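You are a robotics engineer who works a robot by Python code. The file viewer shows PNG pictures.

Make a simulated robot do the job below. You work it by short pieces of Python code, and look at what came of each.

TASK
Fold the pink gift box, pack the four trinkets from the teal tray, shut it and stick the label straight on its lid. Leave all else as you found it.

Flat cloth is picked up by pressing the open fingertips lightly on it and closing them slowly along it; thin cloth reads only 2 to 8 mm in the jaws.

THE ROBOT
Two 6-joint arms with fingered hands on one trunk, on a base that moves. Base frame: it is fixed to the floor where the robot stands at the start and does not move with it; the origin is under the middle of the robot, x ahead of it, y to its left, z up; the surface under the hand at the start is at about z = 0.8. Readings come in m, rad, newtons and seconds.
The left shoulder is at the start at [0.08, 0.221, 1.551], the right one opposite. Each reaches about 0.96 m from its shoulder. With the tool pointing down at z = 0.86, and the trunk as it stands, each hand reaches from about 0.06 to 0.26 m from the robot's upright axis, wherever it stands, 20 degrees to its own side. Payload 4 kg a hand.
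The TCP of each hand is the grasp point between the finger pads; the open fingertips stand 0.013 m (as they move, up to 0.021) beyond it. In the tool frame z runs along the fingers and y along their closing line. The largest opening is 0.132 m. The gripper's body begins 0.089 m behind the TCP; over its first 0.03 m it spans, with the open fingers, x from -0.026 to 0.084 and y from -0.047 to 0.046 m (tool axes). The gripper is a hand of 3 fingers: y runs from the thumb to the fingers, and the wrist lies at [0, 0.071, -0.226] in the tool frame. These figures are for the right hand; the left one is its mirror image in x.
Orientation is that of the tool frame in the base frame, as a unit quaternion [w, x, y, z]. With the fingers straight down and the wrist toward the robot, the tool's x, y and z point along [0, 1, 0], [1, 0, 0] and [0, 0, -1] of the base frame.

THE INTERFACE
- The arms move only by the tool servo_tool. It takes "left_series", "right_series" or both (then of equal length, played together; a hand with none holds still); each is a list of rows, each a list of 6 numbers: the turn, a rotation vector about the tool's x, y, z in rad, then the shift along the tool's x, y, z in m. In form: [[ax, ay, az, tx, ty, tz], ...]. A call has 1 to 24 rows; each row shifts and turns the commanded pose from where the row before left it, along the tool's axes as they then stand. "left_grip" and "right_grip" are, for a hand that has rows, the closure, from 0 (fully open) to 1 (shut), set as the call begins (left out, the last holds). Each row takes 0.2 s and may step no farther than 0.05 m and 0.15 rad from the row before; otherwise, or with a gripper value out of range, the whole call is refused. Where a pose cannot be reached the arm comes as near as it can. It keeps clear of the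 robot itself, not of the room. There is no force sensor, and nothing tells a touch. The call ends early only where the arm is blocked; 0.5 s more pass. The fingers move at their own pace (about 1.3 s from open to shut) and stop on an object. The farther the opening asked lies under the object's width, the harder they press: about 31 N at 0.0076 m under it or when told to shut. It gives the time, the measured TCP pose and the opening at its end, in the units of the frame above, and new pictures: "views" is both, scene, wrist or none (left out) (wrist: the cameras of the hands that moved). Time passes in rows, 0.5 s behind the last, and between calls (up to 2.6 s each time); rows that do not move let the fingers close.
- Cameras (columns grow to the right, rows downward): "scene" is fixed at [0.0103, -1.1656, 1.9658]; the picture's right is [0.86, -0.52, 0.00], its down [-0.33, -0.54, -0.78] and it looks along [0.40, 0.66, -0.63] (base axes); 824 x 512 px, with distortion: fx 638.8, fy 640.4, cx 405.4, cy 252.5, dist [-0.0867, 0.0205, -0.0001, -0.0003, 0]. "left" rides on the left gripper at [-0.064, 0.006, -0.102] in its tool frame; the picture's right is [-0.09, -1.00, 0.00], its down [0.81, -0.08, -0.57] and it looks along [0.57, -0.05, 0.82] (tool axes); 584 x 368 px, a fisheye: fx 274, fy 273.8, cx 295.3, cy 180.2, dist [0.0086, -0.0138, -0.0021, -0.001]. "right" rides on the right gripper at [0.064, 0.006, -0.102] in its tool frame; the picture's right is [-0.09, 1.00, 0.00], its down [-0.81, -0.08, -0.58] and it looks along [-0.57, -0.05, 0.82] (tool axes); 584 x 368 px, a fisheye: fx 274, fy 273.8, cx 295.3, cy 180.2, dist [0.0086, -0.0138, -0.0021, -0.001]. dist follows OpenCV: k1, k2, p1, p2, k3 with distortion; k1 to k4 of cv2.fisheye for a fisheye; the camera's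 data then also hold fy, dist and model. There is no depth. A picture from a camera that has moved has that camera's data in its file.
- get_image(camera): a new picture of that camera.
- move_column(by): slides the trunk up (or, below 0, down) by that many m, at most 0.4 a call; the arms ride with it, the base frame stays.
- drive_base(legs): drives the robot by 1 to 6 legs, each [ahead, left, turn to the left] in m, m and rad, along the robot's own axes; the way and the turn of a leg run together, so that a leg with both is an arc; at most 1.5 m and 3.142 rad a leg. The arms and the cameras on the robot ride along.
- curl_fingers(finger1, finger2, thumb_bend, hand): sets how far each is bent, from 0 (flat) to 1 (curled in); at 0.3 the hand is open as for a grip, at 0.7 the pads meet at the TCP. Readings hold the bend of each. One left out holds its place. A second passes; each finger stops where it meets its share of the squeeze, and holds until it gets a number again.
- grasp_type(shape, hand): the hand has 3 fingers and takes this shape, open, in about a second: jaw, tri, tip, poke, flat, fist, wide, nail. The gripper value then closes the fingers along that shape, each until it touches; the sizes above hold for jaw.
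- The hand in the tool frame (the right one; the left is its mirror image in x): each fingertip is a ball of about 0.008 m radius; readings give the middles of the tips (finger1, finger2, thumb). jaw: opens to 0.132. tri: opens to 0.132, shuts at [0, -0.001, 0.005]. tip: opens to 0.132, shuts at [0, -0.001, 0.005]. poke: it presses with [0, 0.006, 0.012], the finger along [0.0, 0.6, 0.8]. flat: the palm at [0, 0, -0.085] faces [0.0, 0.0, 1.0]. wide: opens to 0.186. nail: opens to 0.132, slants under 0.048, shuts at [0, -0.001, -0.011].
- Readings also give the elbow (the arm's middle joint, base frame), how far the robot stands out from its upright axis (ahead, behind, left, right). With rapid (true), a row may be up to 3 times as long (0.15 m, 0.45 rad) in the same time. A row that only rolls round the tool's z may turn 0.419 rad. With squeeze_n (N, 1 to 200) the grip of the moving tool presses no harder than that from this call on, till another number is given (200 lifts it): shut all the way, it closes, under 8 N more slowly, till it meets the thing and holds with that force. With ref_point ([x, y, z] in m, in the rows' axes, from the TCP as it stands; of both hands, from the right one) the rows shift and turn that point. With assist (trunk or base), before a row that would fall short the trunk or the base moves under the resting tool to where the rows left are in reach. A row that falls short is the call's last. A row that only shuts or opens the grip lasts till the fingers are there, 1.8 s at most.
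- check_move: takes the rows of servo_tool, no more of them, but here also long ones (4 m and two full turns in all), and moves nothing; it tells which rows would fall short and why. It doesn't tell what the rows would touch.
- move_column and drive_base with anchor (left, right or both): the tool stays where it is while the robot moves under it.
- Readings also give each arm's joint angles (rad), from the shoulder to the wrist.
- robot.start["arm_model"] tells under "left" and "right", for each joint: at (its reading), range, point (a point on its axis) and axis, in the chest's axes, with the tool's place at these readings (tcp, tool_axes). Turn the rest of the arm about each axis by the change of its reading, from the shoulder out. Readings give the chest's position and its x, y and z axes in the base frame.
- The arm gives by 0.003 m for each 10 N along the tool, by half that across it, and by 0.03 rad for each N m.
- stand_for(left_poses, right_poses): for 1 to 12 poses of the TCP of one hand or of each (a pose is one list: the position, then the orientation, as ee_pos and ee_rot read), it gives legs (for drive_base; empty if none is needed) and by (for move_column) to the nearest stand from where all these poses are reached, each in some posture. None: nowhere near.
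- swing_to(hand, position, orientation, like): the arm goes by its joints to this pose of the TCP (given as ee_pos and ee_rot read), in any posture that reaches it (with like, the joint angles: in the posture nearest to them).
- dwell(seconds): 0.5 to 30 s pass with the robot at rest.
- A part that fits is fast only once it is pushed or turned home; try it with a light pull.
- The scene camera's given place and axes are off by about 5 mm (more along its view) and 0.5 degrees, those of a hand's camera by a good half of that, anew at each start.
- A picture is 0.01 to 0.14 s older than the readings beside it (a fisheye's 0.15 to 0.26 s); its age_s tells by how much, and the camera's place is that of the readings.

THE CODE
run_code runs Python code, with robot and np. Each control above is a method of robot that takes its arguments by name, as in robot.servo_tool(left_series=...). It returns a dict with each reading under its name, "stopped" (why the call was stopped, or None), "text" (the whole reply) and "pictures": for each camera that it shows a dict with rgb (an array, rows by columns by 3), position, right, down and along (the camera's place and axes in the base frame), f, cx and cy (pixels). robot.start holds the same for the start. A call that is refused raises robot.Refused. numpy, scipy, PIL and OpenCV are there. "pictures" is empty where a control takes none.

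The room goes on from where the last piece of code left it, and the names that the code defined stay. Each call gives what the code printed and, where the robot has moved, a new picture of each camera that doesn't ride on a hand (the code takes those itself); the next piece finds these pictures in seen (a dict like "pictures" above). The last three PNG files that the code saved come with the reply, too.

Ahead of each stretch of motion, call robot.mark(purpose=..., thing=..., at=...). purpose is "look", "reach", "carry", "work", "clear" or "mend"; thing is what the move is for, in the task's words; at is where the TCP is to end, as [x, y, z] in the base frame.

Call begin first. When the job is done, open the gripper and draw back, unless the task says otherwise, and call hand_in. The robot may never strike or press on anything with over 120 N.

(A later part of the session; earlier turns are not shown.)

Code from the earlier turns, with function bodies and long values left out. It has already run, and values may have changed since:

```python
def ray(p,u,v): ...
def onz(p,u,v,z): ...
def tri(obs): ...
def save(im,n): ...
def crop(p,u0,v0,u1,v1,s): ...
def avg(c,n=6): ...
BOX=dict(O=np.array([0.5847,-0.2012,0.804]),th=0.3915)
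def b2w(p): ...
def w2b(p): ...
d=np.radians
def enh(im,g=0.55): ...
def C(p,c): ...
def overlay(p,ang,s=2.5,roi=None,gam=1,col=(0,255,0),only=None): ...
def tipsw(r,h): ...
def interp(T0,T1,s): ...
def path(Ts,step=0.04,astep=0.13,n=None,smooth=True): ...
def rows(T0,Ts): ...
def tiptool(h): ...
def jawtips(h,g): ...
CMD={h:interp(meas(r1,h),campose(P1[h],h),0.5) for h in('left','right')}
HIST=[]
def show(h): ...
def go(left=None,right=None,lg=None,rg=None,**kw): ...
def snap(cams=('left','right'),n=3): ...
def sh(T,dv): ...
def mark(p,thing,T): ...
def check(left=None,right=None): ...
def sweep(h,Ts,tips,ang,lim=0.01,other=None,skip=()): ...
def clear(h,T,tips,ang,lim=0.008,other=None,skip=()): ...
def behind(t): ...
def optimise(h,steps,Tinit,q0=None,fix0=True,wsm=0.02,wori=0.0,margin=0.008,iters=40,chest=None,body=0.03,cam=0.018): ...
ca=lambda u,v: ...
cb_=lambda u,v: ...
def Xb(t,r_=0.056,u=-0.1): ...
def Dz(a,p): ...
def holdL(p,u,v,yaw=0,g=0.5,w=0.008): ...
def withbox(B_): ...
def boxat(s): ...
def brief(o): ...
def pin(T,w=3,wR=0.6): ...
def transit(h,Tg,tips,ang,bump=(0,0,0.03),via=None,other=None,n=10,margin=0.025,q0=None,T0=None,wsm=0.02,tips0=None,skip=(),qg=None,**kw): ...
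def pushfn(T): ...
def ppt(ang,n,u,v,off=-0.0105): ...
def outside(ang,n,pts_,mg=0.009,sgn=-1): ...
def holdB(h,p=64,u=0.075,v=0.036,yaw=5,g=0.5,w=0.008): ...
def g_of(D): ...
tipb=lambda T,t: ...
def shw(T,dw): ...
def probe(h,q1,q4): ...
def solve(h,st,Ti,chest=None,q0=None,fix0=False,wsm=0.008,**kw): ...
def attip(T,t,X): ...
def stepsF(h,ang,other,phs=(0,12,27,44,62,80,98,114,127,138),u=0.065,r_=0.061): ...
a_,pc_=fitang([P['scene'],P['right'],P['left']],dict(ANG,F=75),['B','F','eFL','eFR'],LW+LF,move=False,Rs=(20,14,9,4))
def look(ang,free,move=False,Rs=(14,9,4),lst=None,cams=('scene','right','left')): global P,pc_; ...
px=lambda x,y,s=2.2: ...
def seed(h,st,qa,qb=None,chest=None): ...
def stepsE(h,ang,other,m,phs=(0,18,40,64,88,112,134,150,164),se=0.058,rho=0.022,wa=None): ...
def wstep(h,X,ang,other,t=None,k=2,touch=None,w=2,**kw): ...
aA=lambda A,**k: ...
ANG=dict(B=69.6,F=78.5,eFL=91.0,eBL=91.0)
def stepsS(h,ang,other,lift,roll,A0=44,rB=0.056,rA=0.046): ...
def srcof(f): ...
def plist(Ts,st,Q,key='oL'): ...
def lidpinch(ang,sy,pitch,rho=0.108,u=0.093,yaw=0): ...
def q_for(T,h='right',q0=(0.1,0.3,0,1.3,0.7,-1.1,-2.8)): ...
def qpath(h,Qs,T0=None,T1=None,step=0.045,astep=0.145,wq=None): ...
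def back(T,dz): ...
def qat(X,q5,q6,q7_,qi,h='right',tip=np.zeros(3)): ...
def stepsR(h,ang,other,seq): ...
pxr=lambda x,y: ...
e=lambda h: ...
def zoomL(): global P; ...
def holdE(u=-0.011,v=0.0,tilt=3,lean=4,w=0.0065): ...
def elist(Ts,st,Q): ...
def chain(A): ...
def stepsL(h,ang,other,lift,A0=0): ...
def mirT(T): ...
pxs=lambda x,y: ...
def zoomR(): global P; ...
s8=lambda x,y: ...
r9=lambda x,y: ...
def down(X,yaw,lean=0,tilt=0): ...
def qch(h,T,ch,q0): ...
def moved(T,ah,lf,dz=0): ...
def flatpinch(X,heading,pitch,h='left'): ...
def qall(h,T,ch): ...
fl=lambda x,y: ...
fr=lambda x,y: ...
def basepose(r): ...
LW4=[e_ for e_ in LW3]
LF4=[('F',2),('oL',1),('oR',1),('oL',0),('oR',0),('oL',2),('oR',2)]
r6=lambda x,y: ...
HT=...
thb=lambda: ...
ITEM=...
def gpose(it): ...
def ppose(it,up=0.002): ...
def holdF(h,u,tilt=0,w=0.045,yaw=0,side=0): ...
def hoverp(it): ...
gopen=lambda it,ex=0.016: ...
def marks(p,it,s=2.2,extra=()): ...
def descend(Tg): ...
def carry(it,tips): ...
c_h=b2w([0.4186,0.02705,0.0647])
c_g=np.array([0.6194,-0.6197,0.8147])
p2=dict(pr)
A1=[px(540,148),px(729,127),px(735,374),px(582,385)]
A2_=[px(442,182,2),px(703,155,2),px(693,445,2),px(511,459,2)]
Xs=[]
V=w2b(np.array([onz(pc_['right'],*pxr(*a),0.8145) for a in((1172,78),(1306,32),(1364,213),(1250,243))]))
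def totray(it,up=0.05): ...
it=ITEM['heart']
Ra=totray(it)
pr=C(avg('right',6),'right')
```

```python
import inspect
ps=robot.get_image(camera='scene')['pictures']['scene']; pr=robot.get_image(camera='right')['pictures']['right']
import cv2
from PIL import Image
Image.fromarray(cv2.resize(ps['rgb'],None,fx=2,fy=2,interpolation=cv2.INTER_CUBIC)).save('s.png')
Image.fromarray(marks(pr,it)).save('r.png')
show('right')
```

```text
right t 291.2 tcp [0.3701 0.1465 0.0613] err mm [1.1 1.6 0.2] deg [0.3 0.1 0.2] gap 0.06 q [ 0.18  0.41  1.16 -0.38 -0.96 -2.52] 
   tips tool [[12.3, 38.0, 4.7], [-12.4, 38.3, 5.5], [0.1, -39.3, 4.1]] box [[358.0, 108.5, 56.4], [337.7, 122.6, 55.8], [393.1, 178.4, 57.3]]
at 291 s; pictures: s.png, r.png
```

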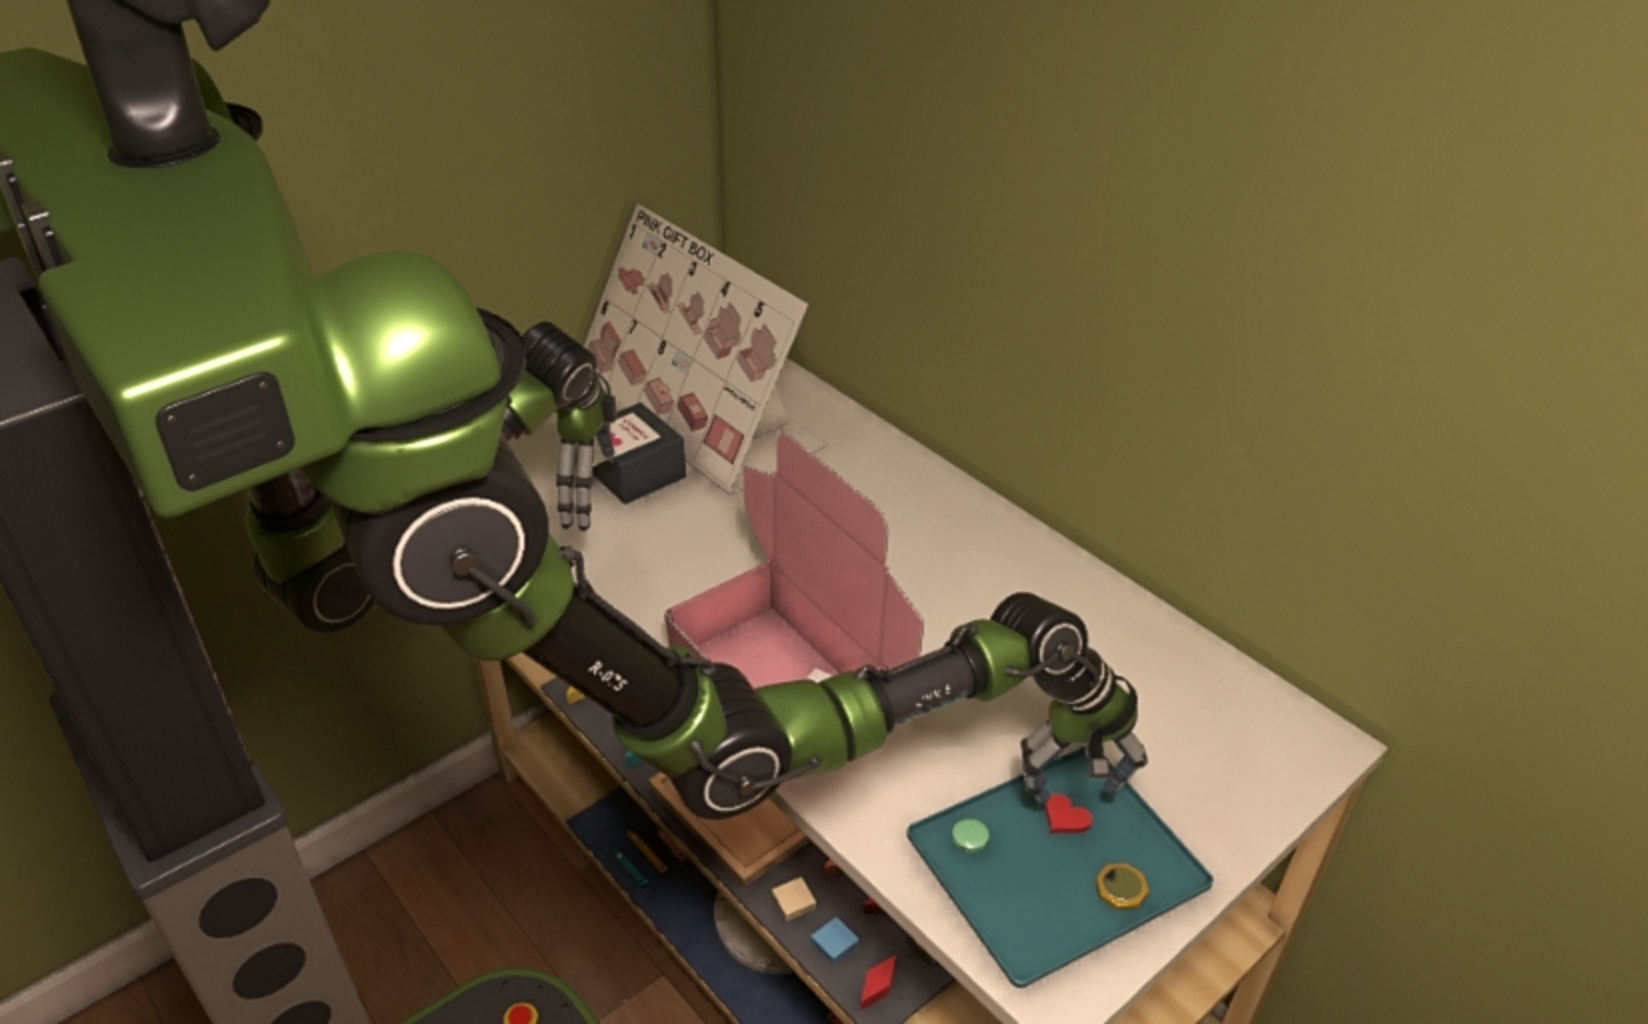

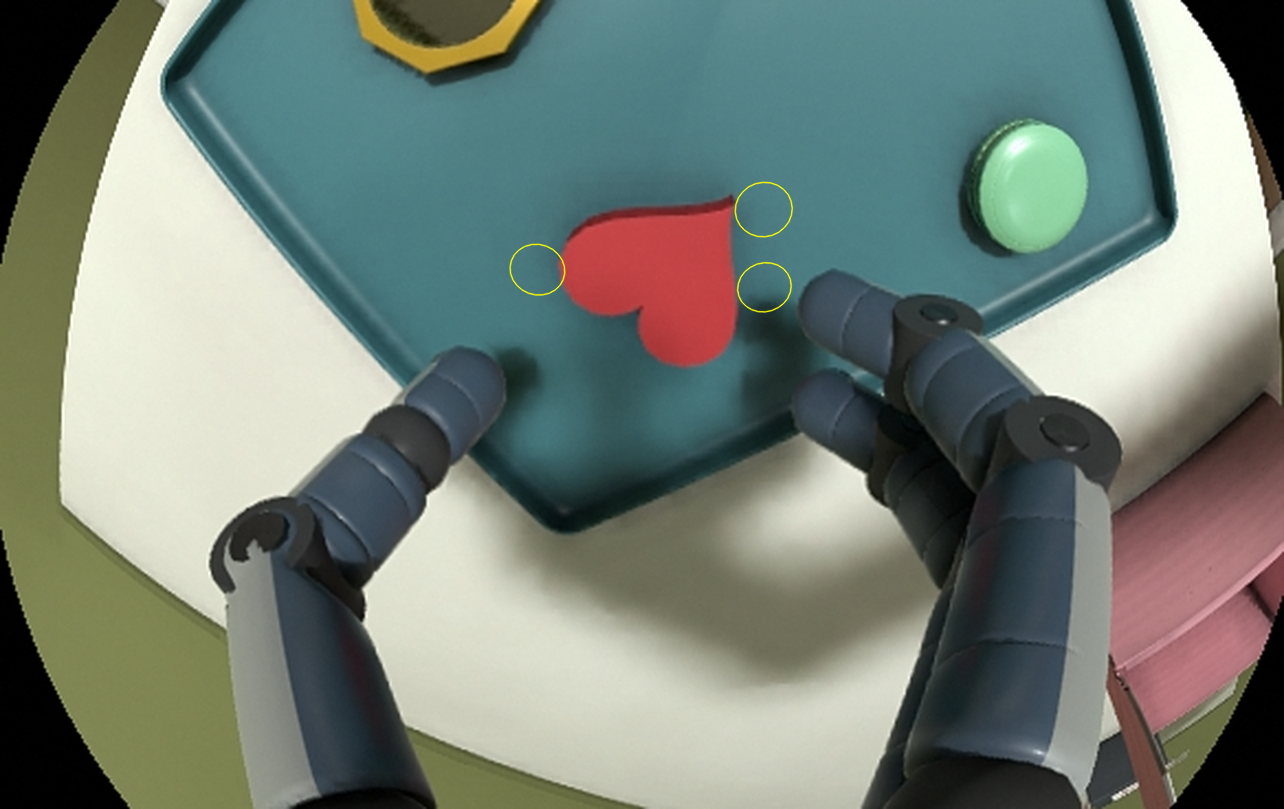

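```python
it=ITEM['heart']
Tg=gpose(it);print(Tg[:3,3])
sv=CMD['right'].copy();CMD['right']=Tg
tips=jawtips('right',g_of(it['wd']+0.016))
cr=carry(it,tips);CMD['right']=cr[-1]
dn=descend(ppose(it,0.002));print(brief(sweep('right',dn,jawtips('right',gopen(it,0.009)),ANG,0.02)))
CMD['right']=sv
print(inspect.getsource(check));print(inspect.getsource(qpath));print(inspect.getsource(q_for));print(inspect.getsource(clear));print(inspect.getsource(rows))
for T in cr+dn: print(w2b(T[:3,3]).round(3))
print(check('right',descend(Tg)+cr+dn) if len(cr)<=16 else 'long')
```

```text
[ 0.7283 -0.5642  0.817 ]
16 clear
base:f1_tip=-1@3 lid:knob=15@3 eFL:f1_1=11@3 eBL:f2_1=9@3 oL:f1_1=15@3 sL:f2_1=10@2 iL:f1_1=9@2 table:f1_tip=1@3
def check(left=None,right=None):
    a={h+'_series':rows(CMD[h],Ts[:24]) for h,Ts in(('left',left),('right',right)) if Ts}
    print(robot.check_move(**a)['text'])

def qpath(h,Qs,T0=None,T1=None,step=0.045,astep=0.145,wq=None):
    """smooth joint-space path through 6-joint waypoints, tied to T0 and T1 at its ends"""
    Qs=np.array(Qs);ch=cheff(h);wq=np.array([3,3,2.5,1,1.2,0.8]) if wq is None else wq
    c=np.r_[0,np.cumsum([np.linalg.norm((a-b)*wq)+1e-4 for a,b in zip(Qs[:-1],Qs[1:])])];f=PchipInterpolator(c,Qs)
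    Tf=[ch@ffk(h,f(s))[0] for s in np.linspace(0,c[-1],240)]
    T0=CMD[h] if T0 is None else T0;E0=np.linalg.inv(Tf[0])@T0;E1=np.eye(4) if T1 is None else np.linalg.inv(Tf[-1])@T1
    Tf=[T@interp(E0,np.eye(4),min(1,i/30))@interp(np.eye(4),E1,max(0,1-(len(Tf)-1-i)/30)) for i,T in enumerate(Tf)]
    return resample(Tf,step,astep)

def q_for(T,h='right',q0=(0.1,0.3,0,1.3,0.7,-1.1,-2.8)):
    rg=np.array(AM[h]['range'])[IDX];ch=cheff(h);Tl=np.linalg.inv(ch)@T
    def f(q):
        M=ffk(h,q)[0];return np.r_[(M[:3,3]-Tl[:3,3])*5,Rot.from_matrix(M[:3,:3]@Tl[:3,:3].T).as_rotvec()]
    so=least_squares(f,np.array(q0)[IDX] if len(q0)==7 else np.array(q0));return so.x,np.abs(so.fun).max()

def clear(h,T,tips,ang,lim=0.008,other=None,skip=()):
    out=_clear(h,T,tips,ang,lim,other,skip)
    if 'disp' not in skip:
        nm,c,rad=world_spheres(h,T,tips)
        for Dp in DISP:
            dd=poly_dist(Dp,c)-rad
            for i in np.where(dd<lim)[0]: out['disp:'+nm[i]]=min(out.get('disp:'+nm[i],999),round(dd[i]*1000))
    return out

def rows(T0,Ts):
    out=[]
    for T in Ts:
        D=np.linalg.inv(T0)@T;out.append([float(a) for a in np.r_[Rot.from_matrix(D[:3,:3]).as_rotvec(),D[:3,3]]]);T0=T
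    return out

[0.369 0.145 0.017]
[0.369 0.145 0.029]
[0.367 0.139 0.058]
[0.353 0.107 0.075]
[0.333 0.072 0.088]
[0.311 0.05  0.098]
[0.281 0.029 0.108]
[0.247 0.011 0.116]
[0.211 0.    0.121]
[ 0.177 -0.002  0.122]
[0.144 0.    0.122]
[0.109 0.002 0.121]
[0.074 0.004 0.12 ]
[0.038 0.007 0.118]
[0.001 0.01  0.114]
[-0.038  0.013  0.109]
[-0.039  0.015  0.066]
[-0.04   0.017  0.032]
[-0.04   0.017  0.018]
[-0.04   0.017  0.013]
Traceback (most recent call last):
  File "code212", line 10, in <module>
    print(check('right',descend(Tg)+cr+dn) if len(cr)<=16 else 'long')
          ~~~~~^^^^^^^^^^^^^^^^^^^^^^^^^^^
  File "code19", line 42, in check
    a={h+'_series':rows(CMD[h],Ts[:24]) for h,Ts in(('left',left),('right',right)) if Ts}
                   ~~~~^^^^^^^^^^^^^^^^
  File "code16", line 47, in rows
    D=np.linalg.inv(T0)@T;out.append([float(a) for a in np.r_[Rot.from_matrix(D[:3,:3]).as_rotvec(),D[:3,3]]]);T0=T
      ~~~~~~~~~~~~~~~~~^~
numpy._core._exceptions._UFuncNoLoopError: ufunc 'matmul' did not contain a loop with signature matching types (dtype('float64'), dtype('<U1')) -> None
at 291 s; pictures: none, as the robot has not moved
```

```python
it['X']=(0.7283+0.0005,-0.5642-0.0003)
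Tg=gpose(it)
check(right=descend(Tg)+cr+dn)
mark('reach',it['nm'],Tg)
r=go(right=descend(Tg))
print(tipsw(r,'right'))
pr=C(avg('right',3),'right');save(marks(pr,it),'r.png')
```

```text
every row is in reach
right fingertips at the last pose, as now bent (base frame): [[0.553, -0.13, 0.814], [0.576, -0.128, 0.816], [0.571, -0.206, 0.816]]
right t 292.4 tcp [0.3681 0.1462 0.0128] err mm [-1.2  0.8  1.7] deg [0.  0.3 0.1] gap 0.06 q [ 0.18  0.45  0.95 -0.43 -0.81 -2.44] 
   tips tool [[12.3, 38.0, 4.7], [-12.4, 38.3, 5.5], [0.1, -39.3, 4.1]] box [[355.9, 108.1, 8.1], [335.6, 122.3, 7.4], [391.1, 178.0, 8.6]]
[[ 0.6906 -0.5542  0.814 ]
 [ 0.703  -0.5329  0.8133]
 [ 0.7632 -0.5835  0.8145]]
at 292 s; pictures: scene, r.png
```

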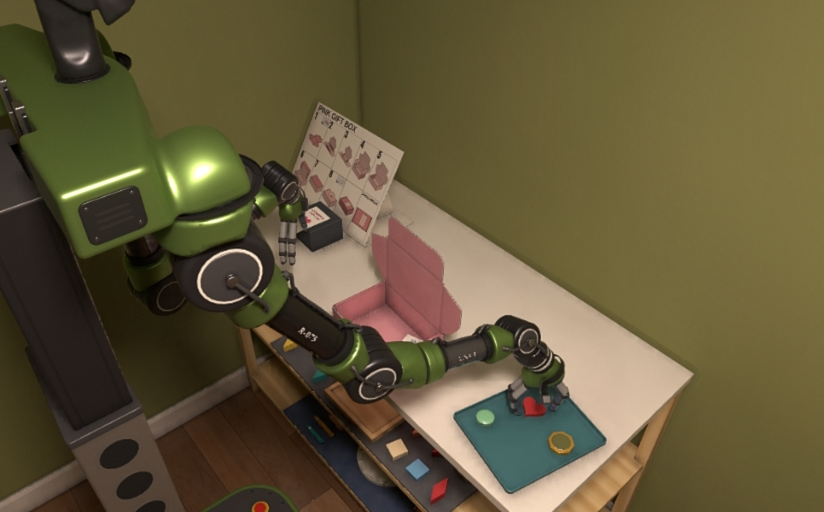

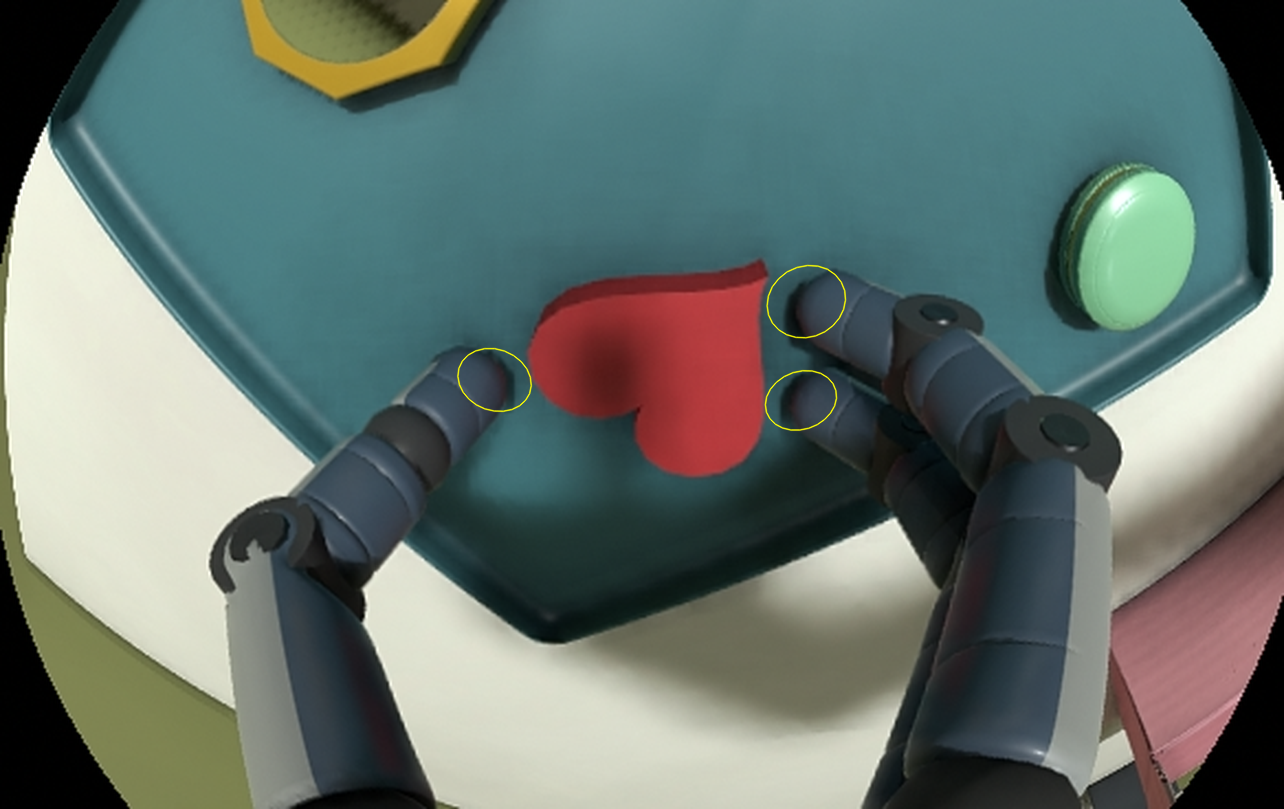

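```python
r=go(right=[CMD['right']],rg=1.0,squeeze_n=5)
print(tipsw(r,'right'));print(r['text'][-600:])
pr=C(avg('right',3),'right');save(crop(pr,150,70,450,280,4),'r.png')
```

```text
right t 293.3 tcp [0.3679 0.1471 0.0134] err mm [-1.5  1.7  2.3] deg [0.2 0.2 0.2] gap 0.0453 q [ 0.18  0.45  0.95 -0.43 -0.81 -2.44] 
   tips tool [[11.3, 31.3, 5.6], [-12.3, 29.0, 5.2], [-0.7, -32.2, 4.7]] box [[358.8, 115.1, 7.7], [341.0, 130.7, 8.2], [386.0, 173.7, 8.7]]
[[ 0.6977 -0.5566  0.8136]
 [ 0.7118 -0.5375  0.8141]
 [ 0.7584 -0.5788  0.8146]]
right_finger_gap: 0.0453
right_shape: jaw
right_bend: [0.56, 0.56, 0.56]
right_fingertips: [[0.0113, 0.0313, 0.0056], [-0.0123, 0.029, 0.0052], [-0.0007, -0.0322, 0.0047]]
right_joint angles: [0.176, 0.45, 0.0, 0.949, -0.433, -0.808, -2.436]
right_elbow: [0.3367, -0.513, 1.1385]
right joints allow a turn about the tool's z of: [0.873, -0.349]
trunk travel left (down, up): [-0.715, 0.125]
robot x, y, heading: [0.0312, -0.3, 0.138]
stands out: [0.719, 0.29, 0.391, 0.429]
chest position: [0.0354, -0.2983, 1.4631]
chest axes: [[0.991, 0.1338, -0.0021], [-0.1338, 0.991, 0.0], [0.0021, 0.0003, 1.0]]
at 293 s; pictures: scene, r.png
```

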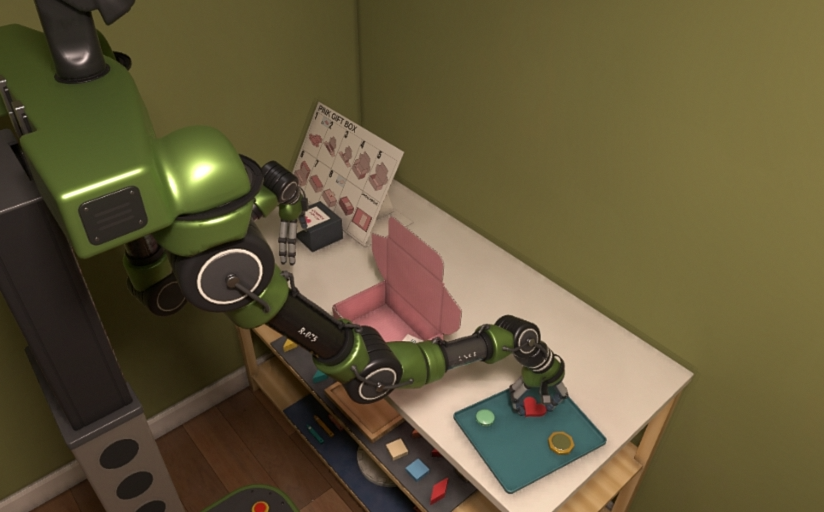

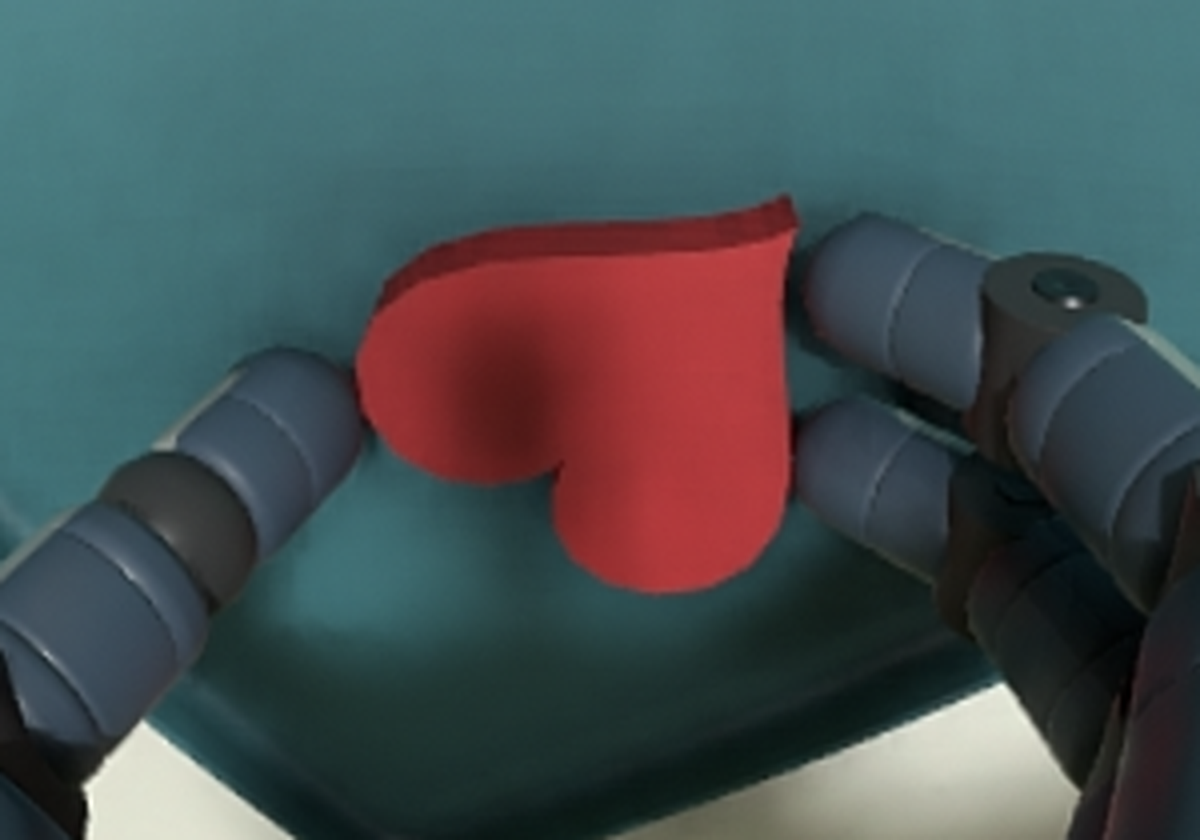

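```python
Tp=ppose(it,0.003)
mark('carry',it['nm'],Tp)
tips=jawtips('right',g_of(0.062));cr=carry(it,tips)
r=go(right=cr[:2])
im1=crop(C(avg('right',1),'right'),150,70,450,280,3)
save(im1,'r.png')
```

```text
16 clear
right t 294.3 tcp [0.3696 0.1463 0.0297] err mm [0.3 1.  0.6] deg [0.  0.3 0.1] gap 0.0453 q [ 0.18  0.43  1.03 -0.41 -0.87 -2.47] 
   tips tool [[11.3, 31.3, 5.6], [-12.3, 29.0, 5.2], [0.4, -31.2, 4.1]] box [[360.5, 114.3, 24.1], [342.7, 130.0, 24.6], [388.1, 171.4, 25.5]]
at 294 s; pictures: scene, r.png
```

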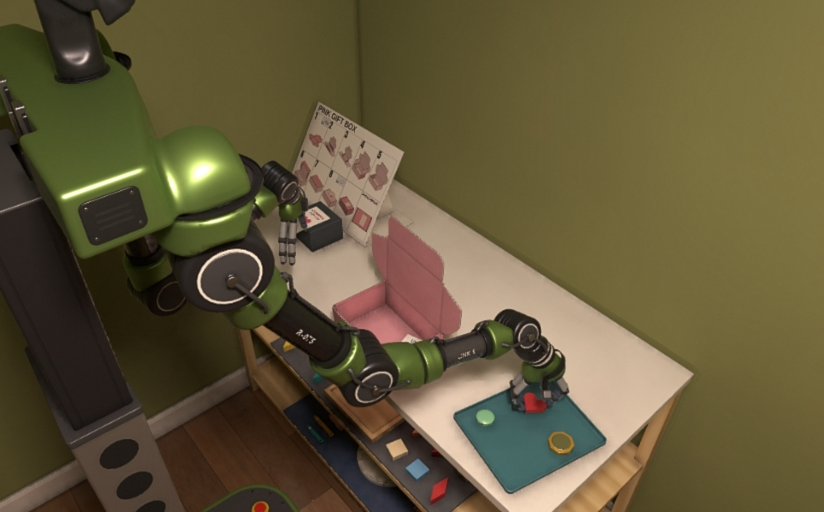

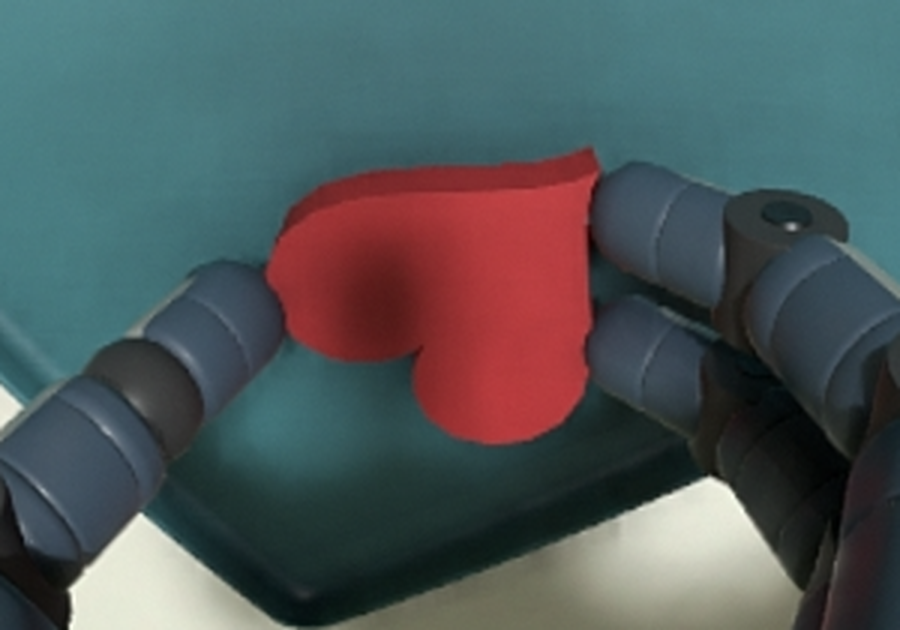

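```python
g=robot.get_image(camera='right');print(g['text'][:1500])
im2=crop(C(g['pictures']['right'],'right'),150,70,450,280,3)
save(np.hstack([im1,im2]),'r.png')
```

```text
taken
at 294 s; pictures: r.png
```

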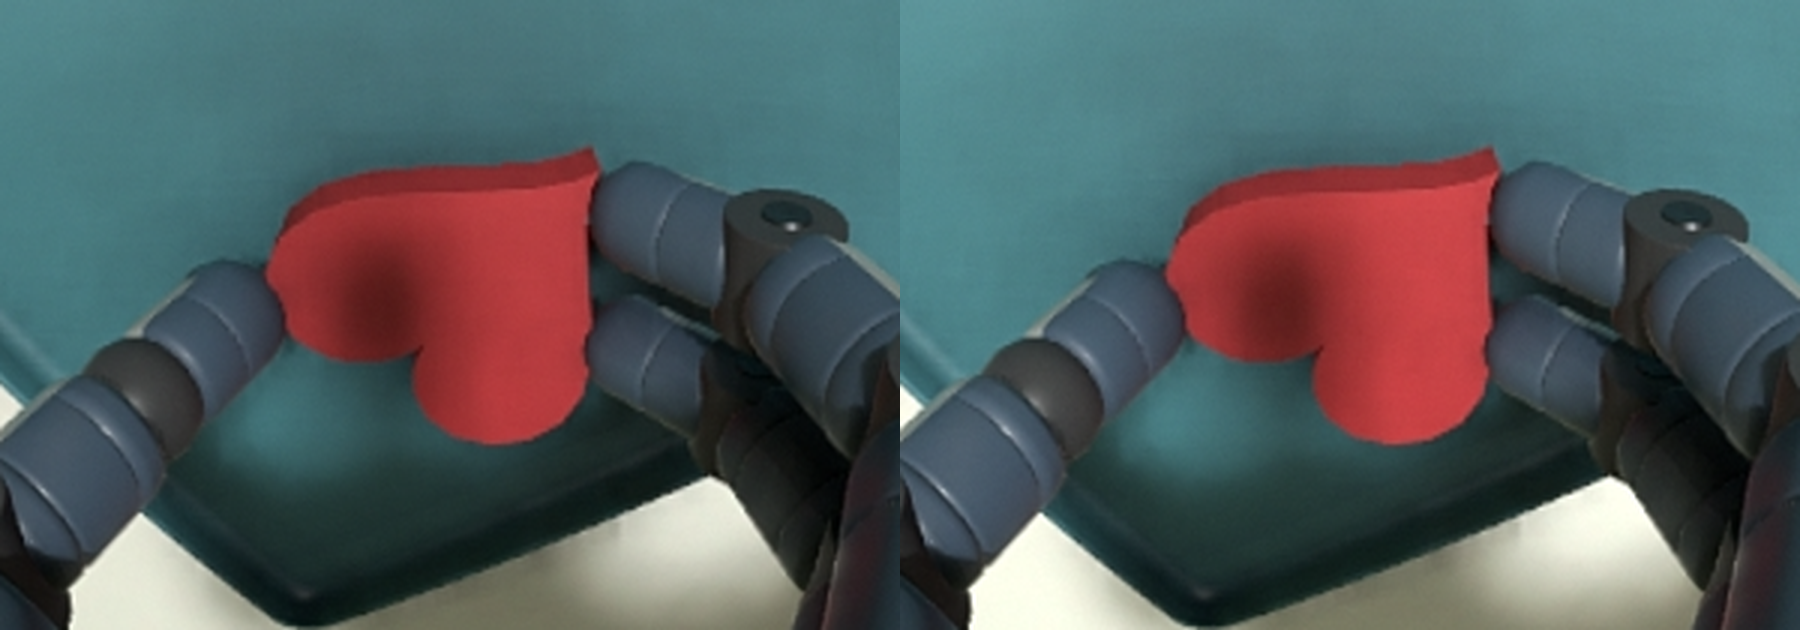

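```python
sv=CMD['right'].copy();CMD['right']=cr[-1];dn=descend(Tp);CMD['right']=sv
r=go(right=cr[2:]+dn)
print(tipsw(r,'right'))
pr=C(avg('right',2),'right');save(enh(crop(pr,0,0,584,368,2.2),0.8),'r.png')
```

```text
right t 299.2 tcp [-0.0402  0.0176  0.0139] err mm [-0.2  0.1 -0.2] deg [0.1 0.1 0.1] gap 0.0 q [-0.66  0.62  0.66 -0.57 -1.7  -0.77] 
   tips tool [[12.0, 4.4, 5.2], [-12.2, 4.4, 4.2], [0.2, -4.3, 3.0]] box [[-44.5, 6.2, 7.5], [-44.6, 30.2, 11.0], [-35.9, 17.7, 10.9]]
[[ 0.5556 -0.1637  0.8134]
 [ 0.5795 -0.1616  0.8169]
 [ 0.5678 -0.1714  0.8168]]
at 299 s; pictures: scene, r.png
```

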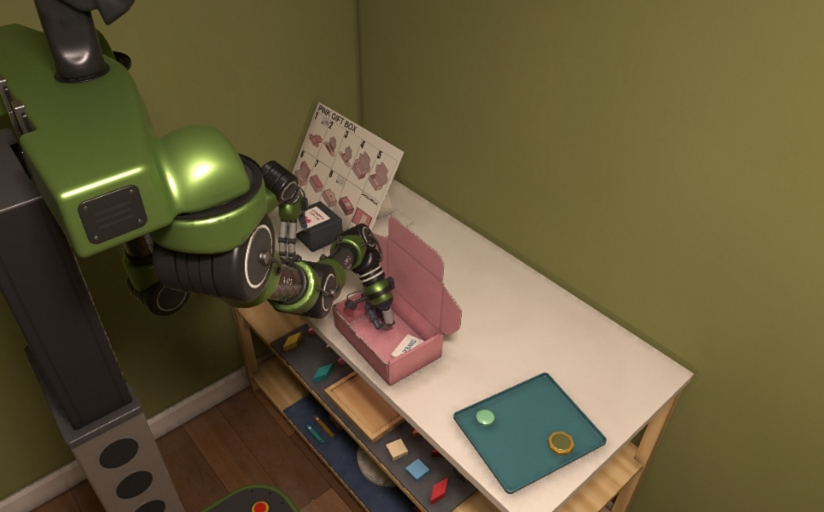

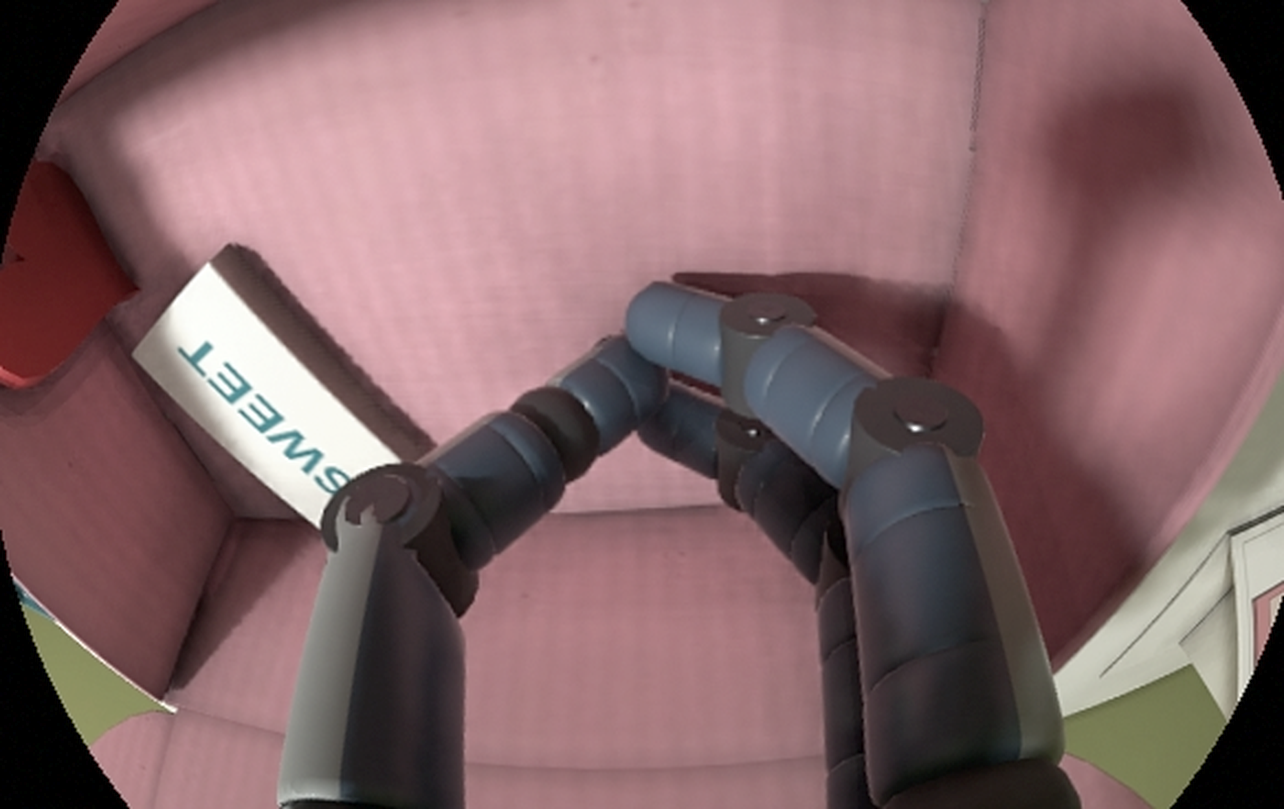

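```python
P=snap(('left','right','scene'),4)
save(enh(crop(P['right'],0,40,200,260,5),0.6),'r.png');save(enh(crop(P['left'],0,0,584,368,2.5),0.8),'l.png');save(crop(P['scene'],310,200,500,400,5),'s.png')
```

```text
at 302 s; pictures: r.png, l.png, s.png
```

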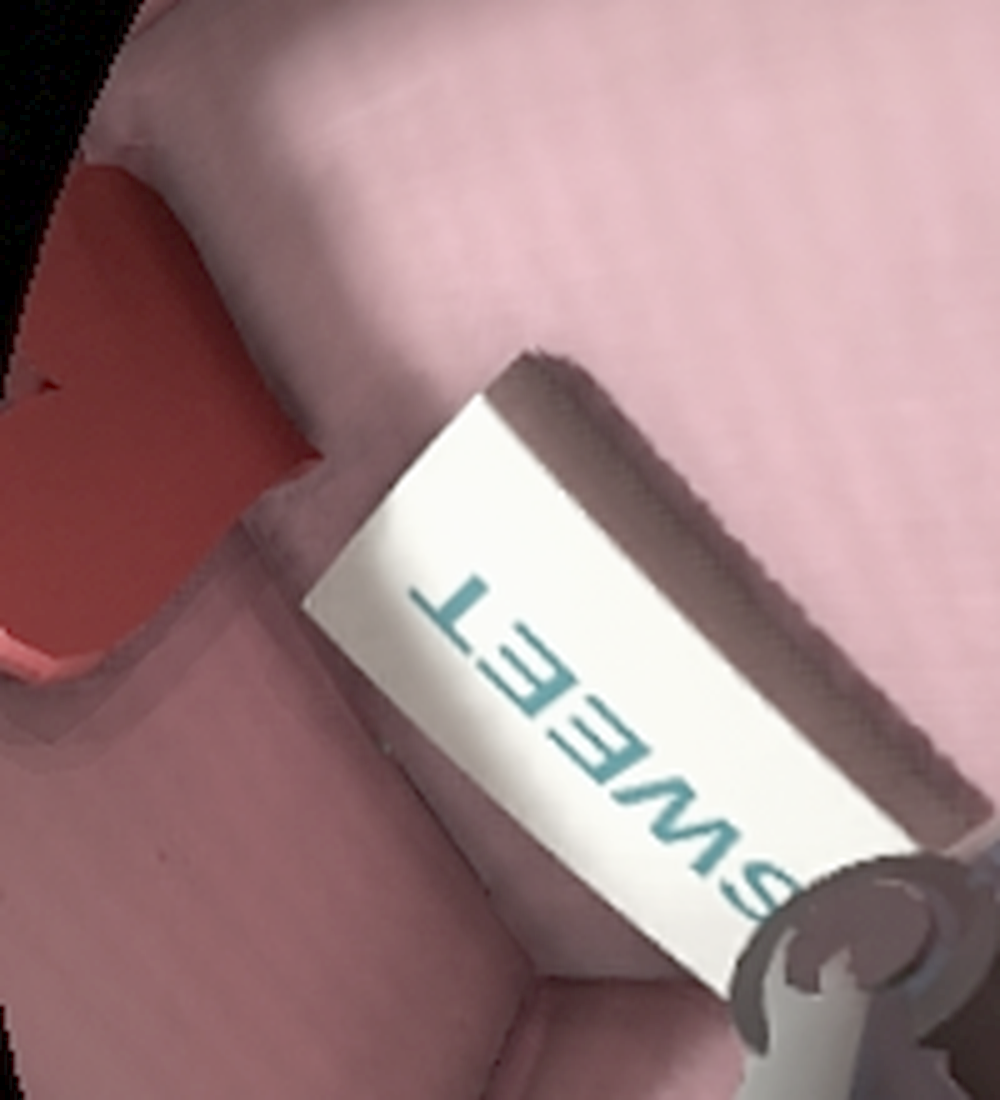

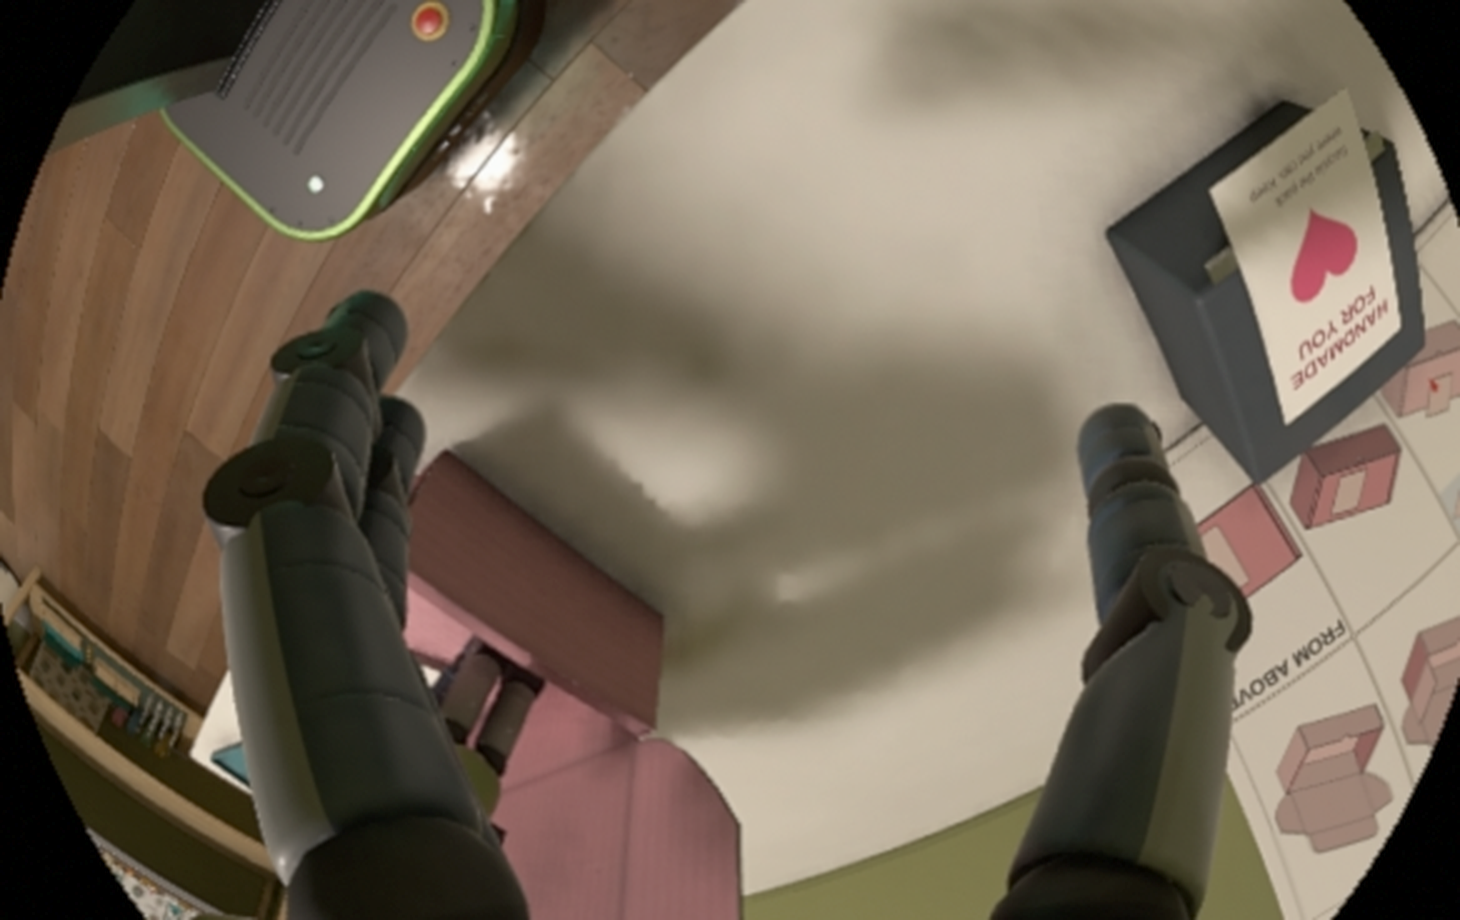

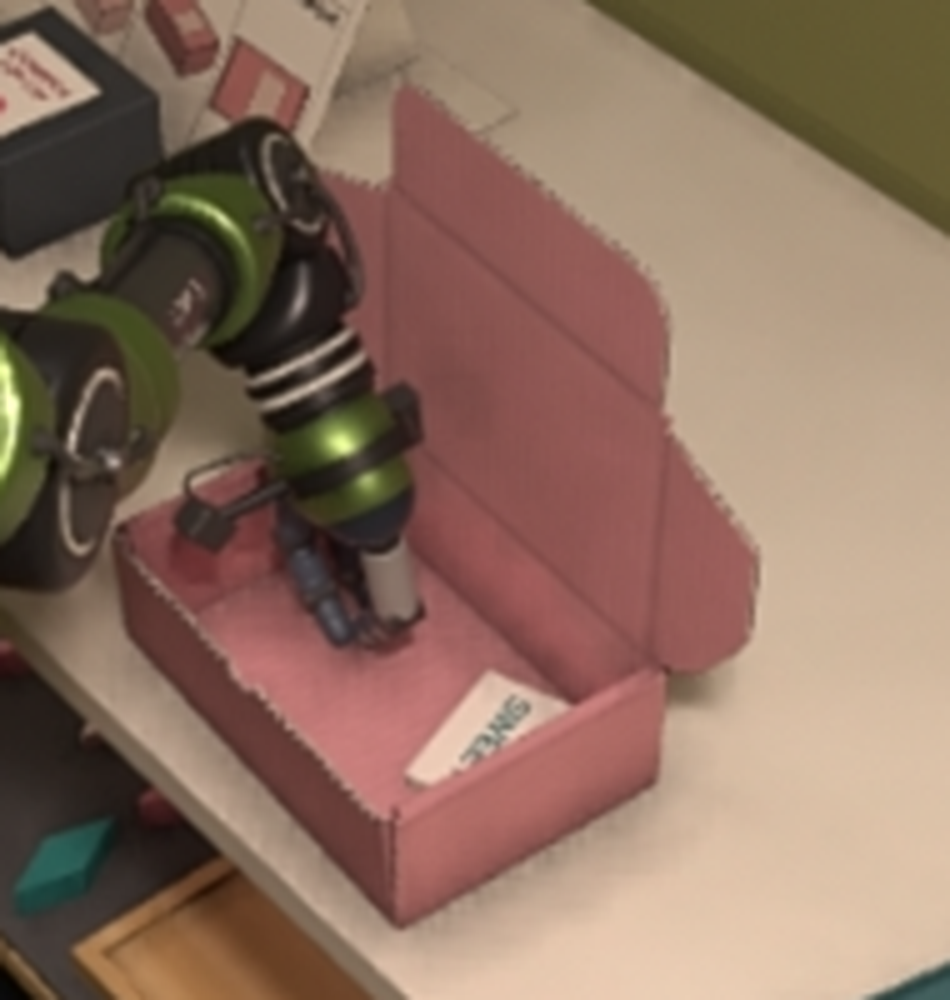

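```python
q=np.array([0.18,0.43,1.03,-0.41,-0.87,-2.47])
for T in cr[1:]+dn:
    qn,er=q_for(T,'right',q);print(w2b(T[:3,3]).round(3),qn.round(2),(qn-q).round(2),round(er,4));q=qn
save(overlay(P['right'],ANG,2.5,gam=0.7),'r.png')
print(len(HIST),[ (h[0]['t'],list(h[1])) for h in HIST[-8:]])
```

```text
[0.369 0.145 0.029] [ 0.18  0.43  1.03 -0.41 -0.86 -2.47] [-0.    0.   -0.   -0.    0.01 -0.  ] 0.0
[0.367 0.14  0.058] [ 0.17  0.39  1.18 -0.4  -0.97 -2.47] [-0.   -0.04  0.15  0.01 -0.11  0.01] 0.0
[0.353 0.107 0.075] [ 0.15  0.28  1.39 -0.43 -1.08 -2.39] [-0.02 -0.11  0.21 -0.03 -0.11  0.07] 0.0
[0.334 0.072 0.088] [ 0.11  0.17  1.56 -0.47 -1.18 -2.29] [-0.04 -0.11  0.18 -0.04 -0.1   0.1 ] 0.0
[0.312 0.05  0.098] [ 0.06  0.11  1.67 -0.51 -1.26 -2.19] [-0.05 -0.06  0.11 -0.04 -0.08  0.1 ] 0.0
[0.282 0.029 0.108] [-0.02  0.06  1.76 -0.56 -1.35 -2.07] [-0.08 -0.05  0.09 -0.05 -0.09  0.12] 0.0
[0.247 0.011 0.116] [-0.11  0.02  1.82 -0.62 -1.44 -1.94] [-0.1  -0.04  0.06 -0.06 -0.1   0.13] 0.0
[0.211 0.    0.121] [-0.22  0.01  1.85 -0.67 -1.54 -1.8 ] [-0.1  -0.01  0.02 -0.05 -0.09  0.14] 0.0
[ 0.177 -0.002  0.122] [-0.31  0.04  1.82 -0.7  -1.61 -1.68] [-0.09  0.02 -0.02 -0.04 -0.08  0.12] 0.0
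[0.144 0.    0.122] [-0.38  0.07  1.78 -0.73 -1.67 -1.59] [-0.08  0.04 -0.04 -0.02 -0.06  0.09] 0.0
[0.11  0.002 0.121] [-0.46  0.12  1.72 -0.74 -1.72 -1.49] [-0.07  0.05 -0.06 -0.02 -0.05  0.09] 0.0
[0.074 0.004 0.12 ] [-0.53  0.17  1.65 -0.75 -1.77 -1.4 ] [-0.07  0.05 -0.07 -0.01 -0.05  0.09] 0.0
[0.038 0.007 0.118] [-0.59  0.23  1.56 -0.75 -1.8  -1.3 ] [-0.06  0.06 -0.09 -0.   -0.04  0.1 ] 0.0
[0.001 0.01  0.114] [-0.65  0.3   1.45 -0.75 -1.83 -1.2 ] [-0.06  0.07 -0.11  0.01 -0.02  0.1 ] 0.0
[-0.038  0.013  0.109] [-0.71  0.38  1.32 -0.73 -1.84 -1.09] [-0.05  0.08 -0.13  0.01 -0.01  0.11] 0.0
[-0.039  0.015  0.066] [-0.69  0.46  1.09 -0.67 -1.81 -0.95] [ 0.02  0.08 -0.23  0.07  0.03  0.13] 0.0
[-0.04   0.017  0.033] [-0.67  0.55  0.85 -0.61 -1.75 -0.84] [ 0.01  0.09 -0.24  0.06  0.06  0.11] 0.0
[-0.04   0.017  0.019] [-0.67  0.6   0.71 -0.58 -1.71 -0.79] [ 0.01  0.05 -0.13  0.03  0.04  0.05] 0.0
[-0.04   0.017  0.014] [-0.66  0.62  0.66 -0.57 -1.7  -0.77] [ 0.    0.02 -0.05  0.01  0.02  0.02] 0.0
84 [(264.9, ['scene', 'left', 'right']), (266.2, ['scene', 'left', 'right']), (267.4, ['scene', 'left', 'right']), (271.2, ['scene', 'left', 'right']), (272.8, ['scene', 'left', 'right']), (277.5, ['scene', 'left', 'right']), (287.3, ['scene', 'left', 'right']), (299.2, ['left', 'right', 'scene'])]
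at 302 s; pictures: r.png
```

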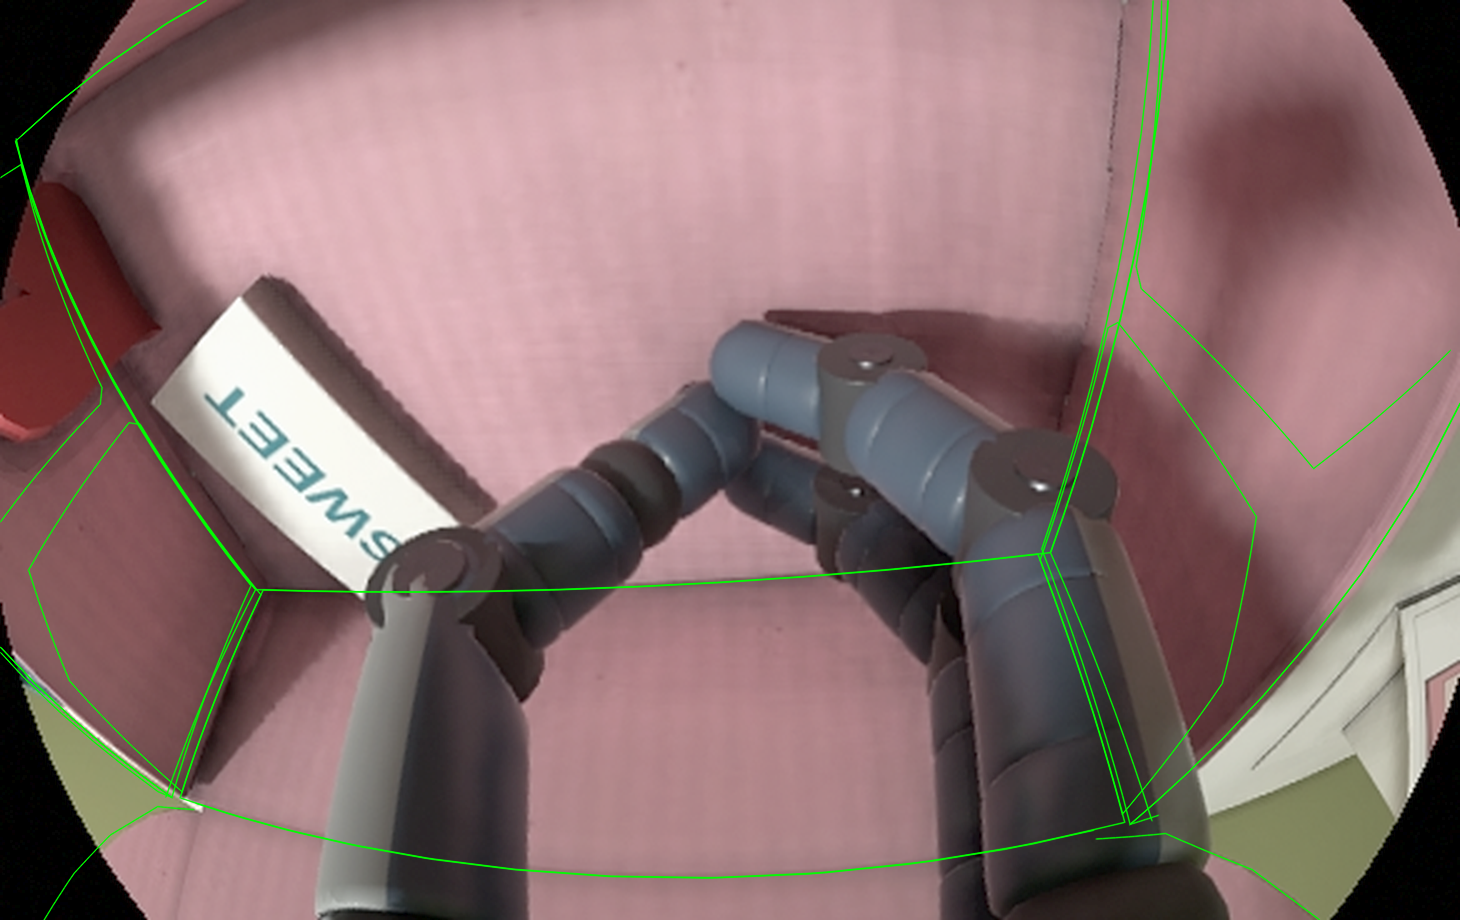

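```python
def thick(p,bot,top,z0):
    B=onz(p,*bot,z0);dr=ray(p,*top);s=(B[:2]-p['position'][:2])@dr[:2]/(dr[:2]@dr[:2]);T=p['position']+s*dr
    return w2b(B).round(4),round((T[2]-z0)*1000,1),round(np.linalg.norm(T[:2]-B[:2])*1000,1)
p=P['right']
print('sweet',thick(p,(528/5-.5,40+350/5-.5),(481/5-.5,40+394/5-.5),0.8059))
for nm,(u,v) in dict(point=(322,458),lobe=(150,185),lobe2=(90,163)).items(): print(nm,w2b(onz(p,u/5-.5,40+v/5-.5,0.8059)))
for nm,(u,v) in dict(top=(40,683),top2=(0,630),notch=(55,388)).items():
    dr=ray(p,u/5-.5,40+v/5-.5)
    for uu in (0.10,0.11):
        a=w2b(p['position']);b=w2b(p['position']+dr)-a;print(nm,uu,(a+b*(uu-a[0])/b[0]).round(4))
r0,Pn,cm=HIST[-2];print(r0['t'])
save(enh(crop(Pn['right'],0,0,584,368,2.5),0.8),'r.png')
save(crop(P['scene'],460,390,600,470,10),'s.png')
```

```text
sweet (array([ 0.0488, -0.0209,  0.    ]), np.float64(8.9), np.float64(0.1))
point [ 0.0875 -0.0156  0.    ]
lobe [ 0.0982 -0.0553  0.    ]
lobe2 [ 0.1095 -0.0624  0.    ]
top 0.1 [ 0.1    -0.02    0.0429]
top 0.11 [ 0.11   -0.0174  0.0386]
top2 0.1 [ 0.1    -0.0278  0.0439]
top2 0.11 [ 0.11   -0.0257  0.0397]
notch 0.1 [ 0.1    -0.0428  0.0228]
notch 0.11 [ 0.11   -0.0418  0.0171]
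287.3
at 302 s; pictures: r.png, s.png
```

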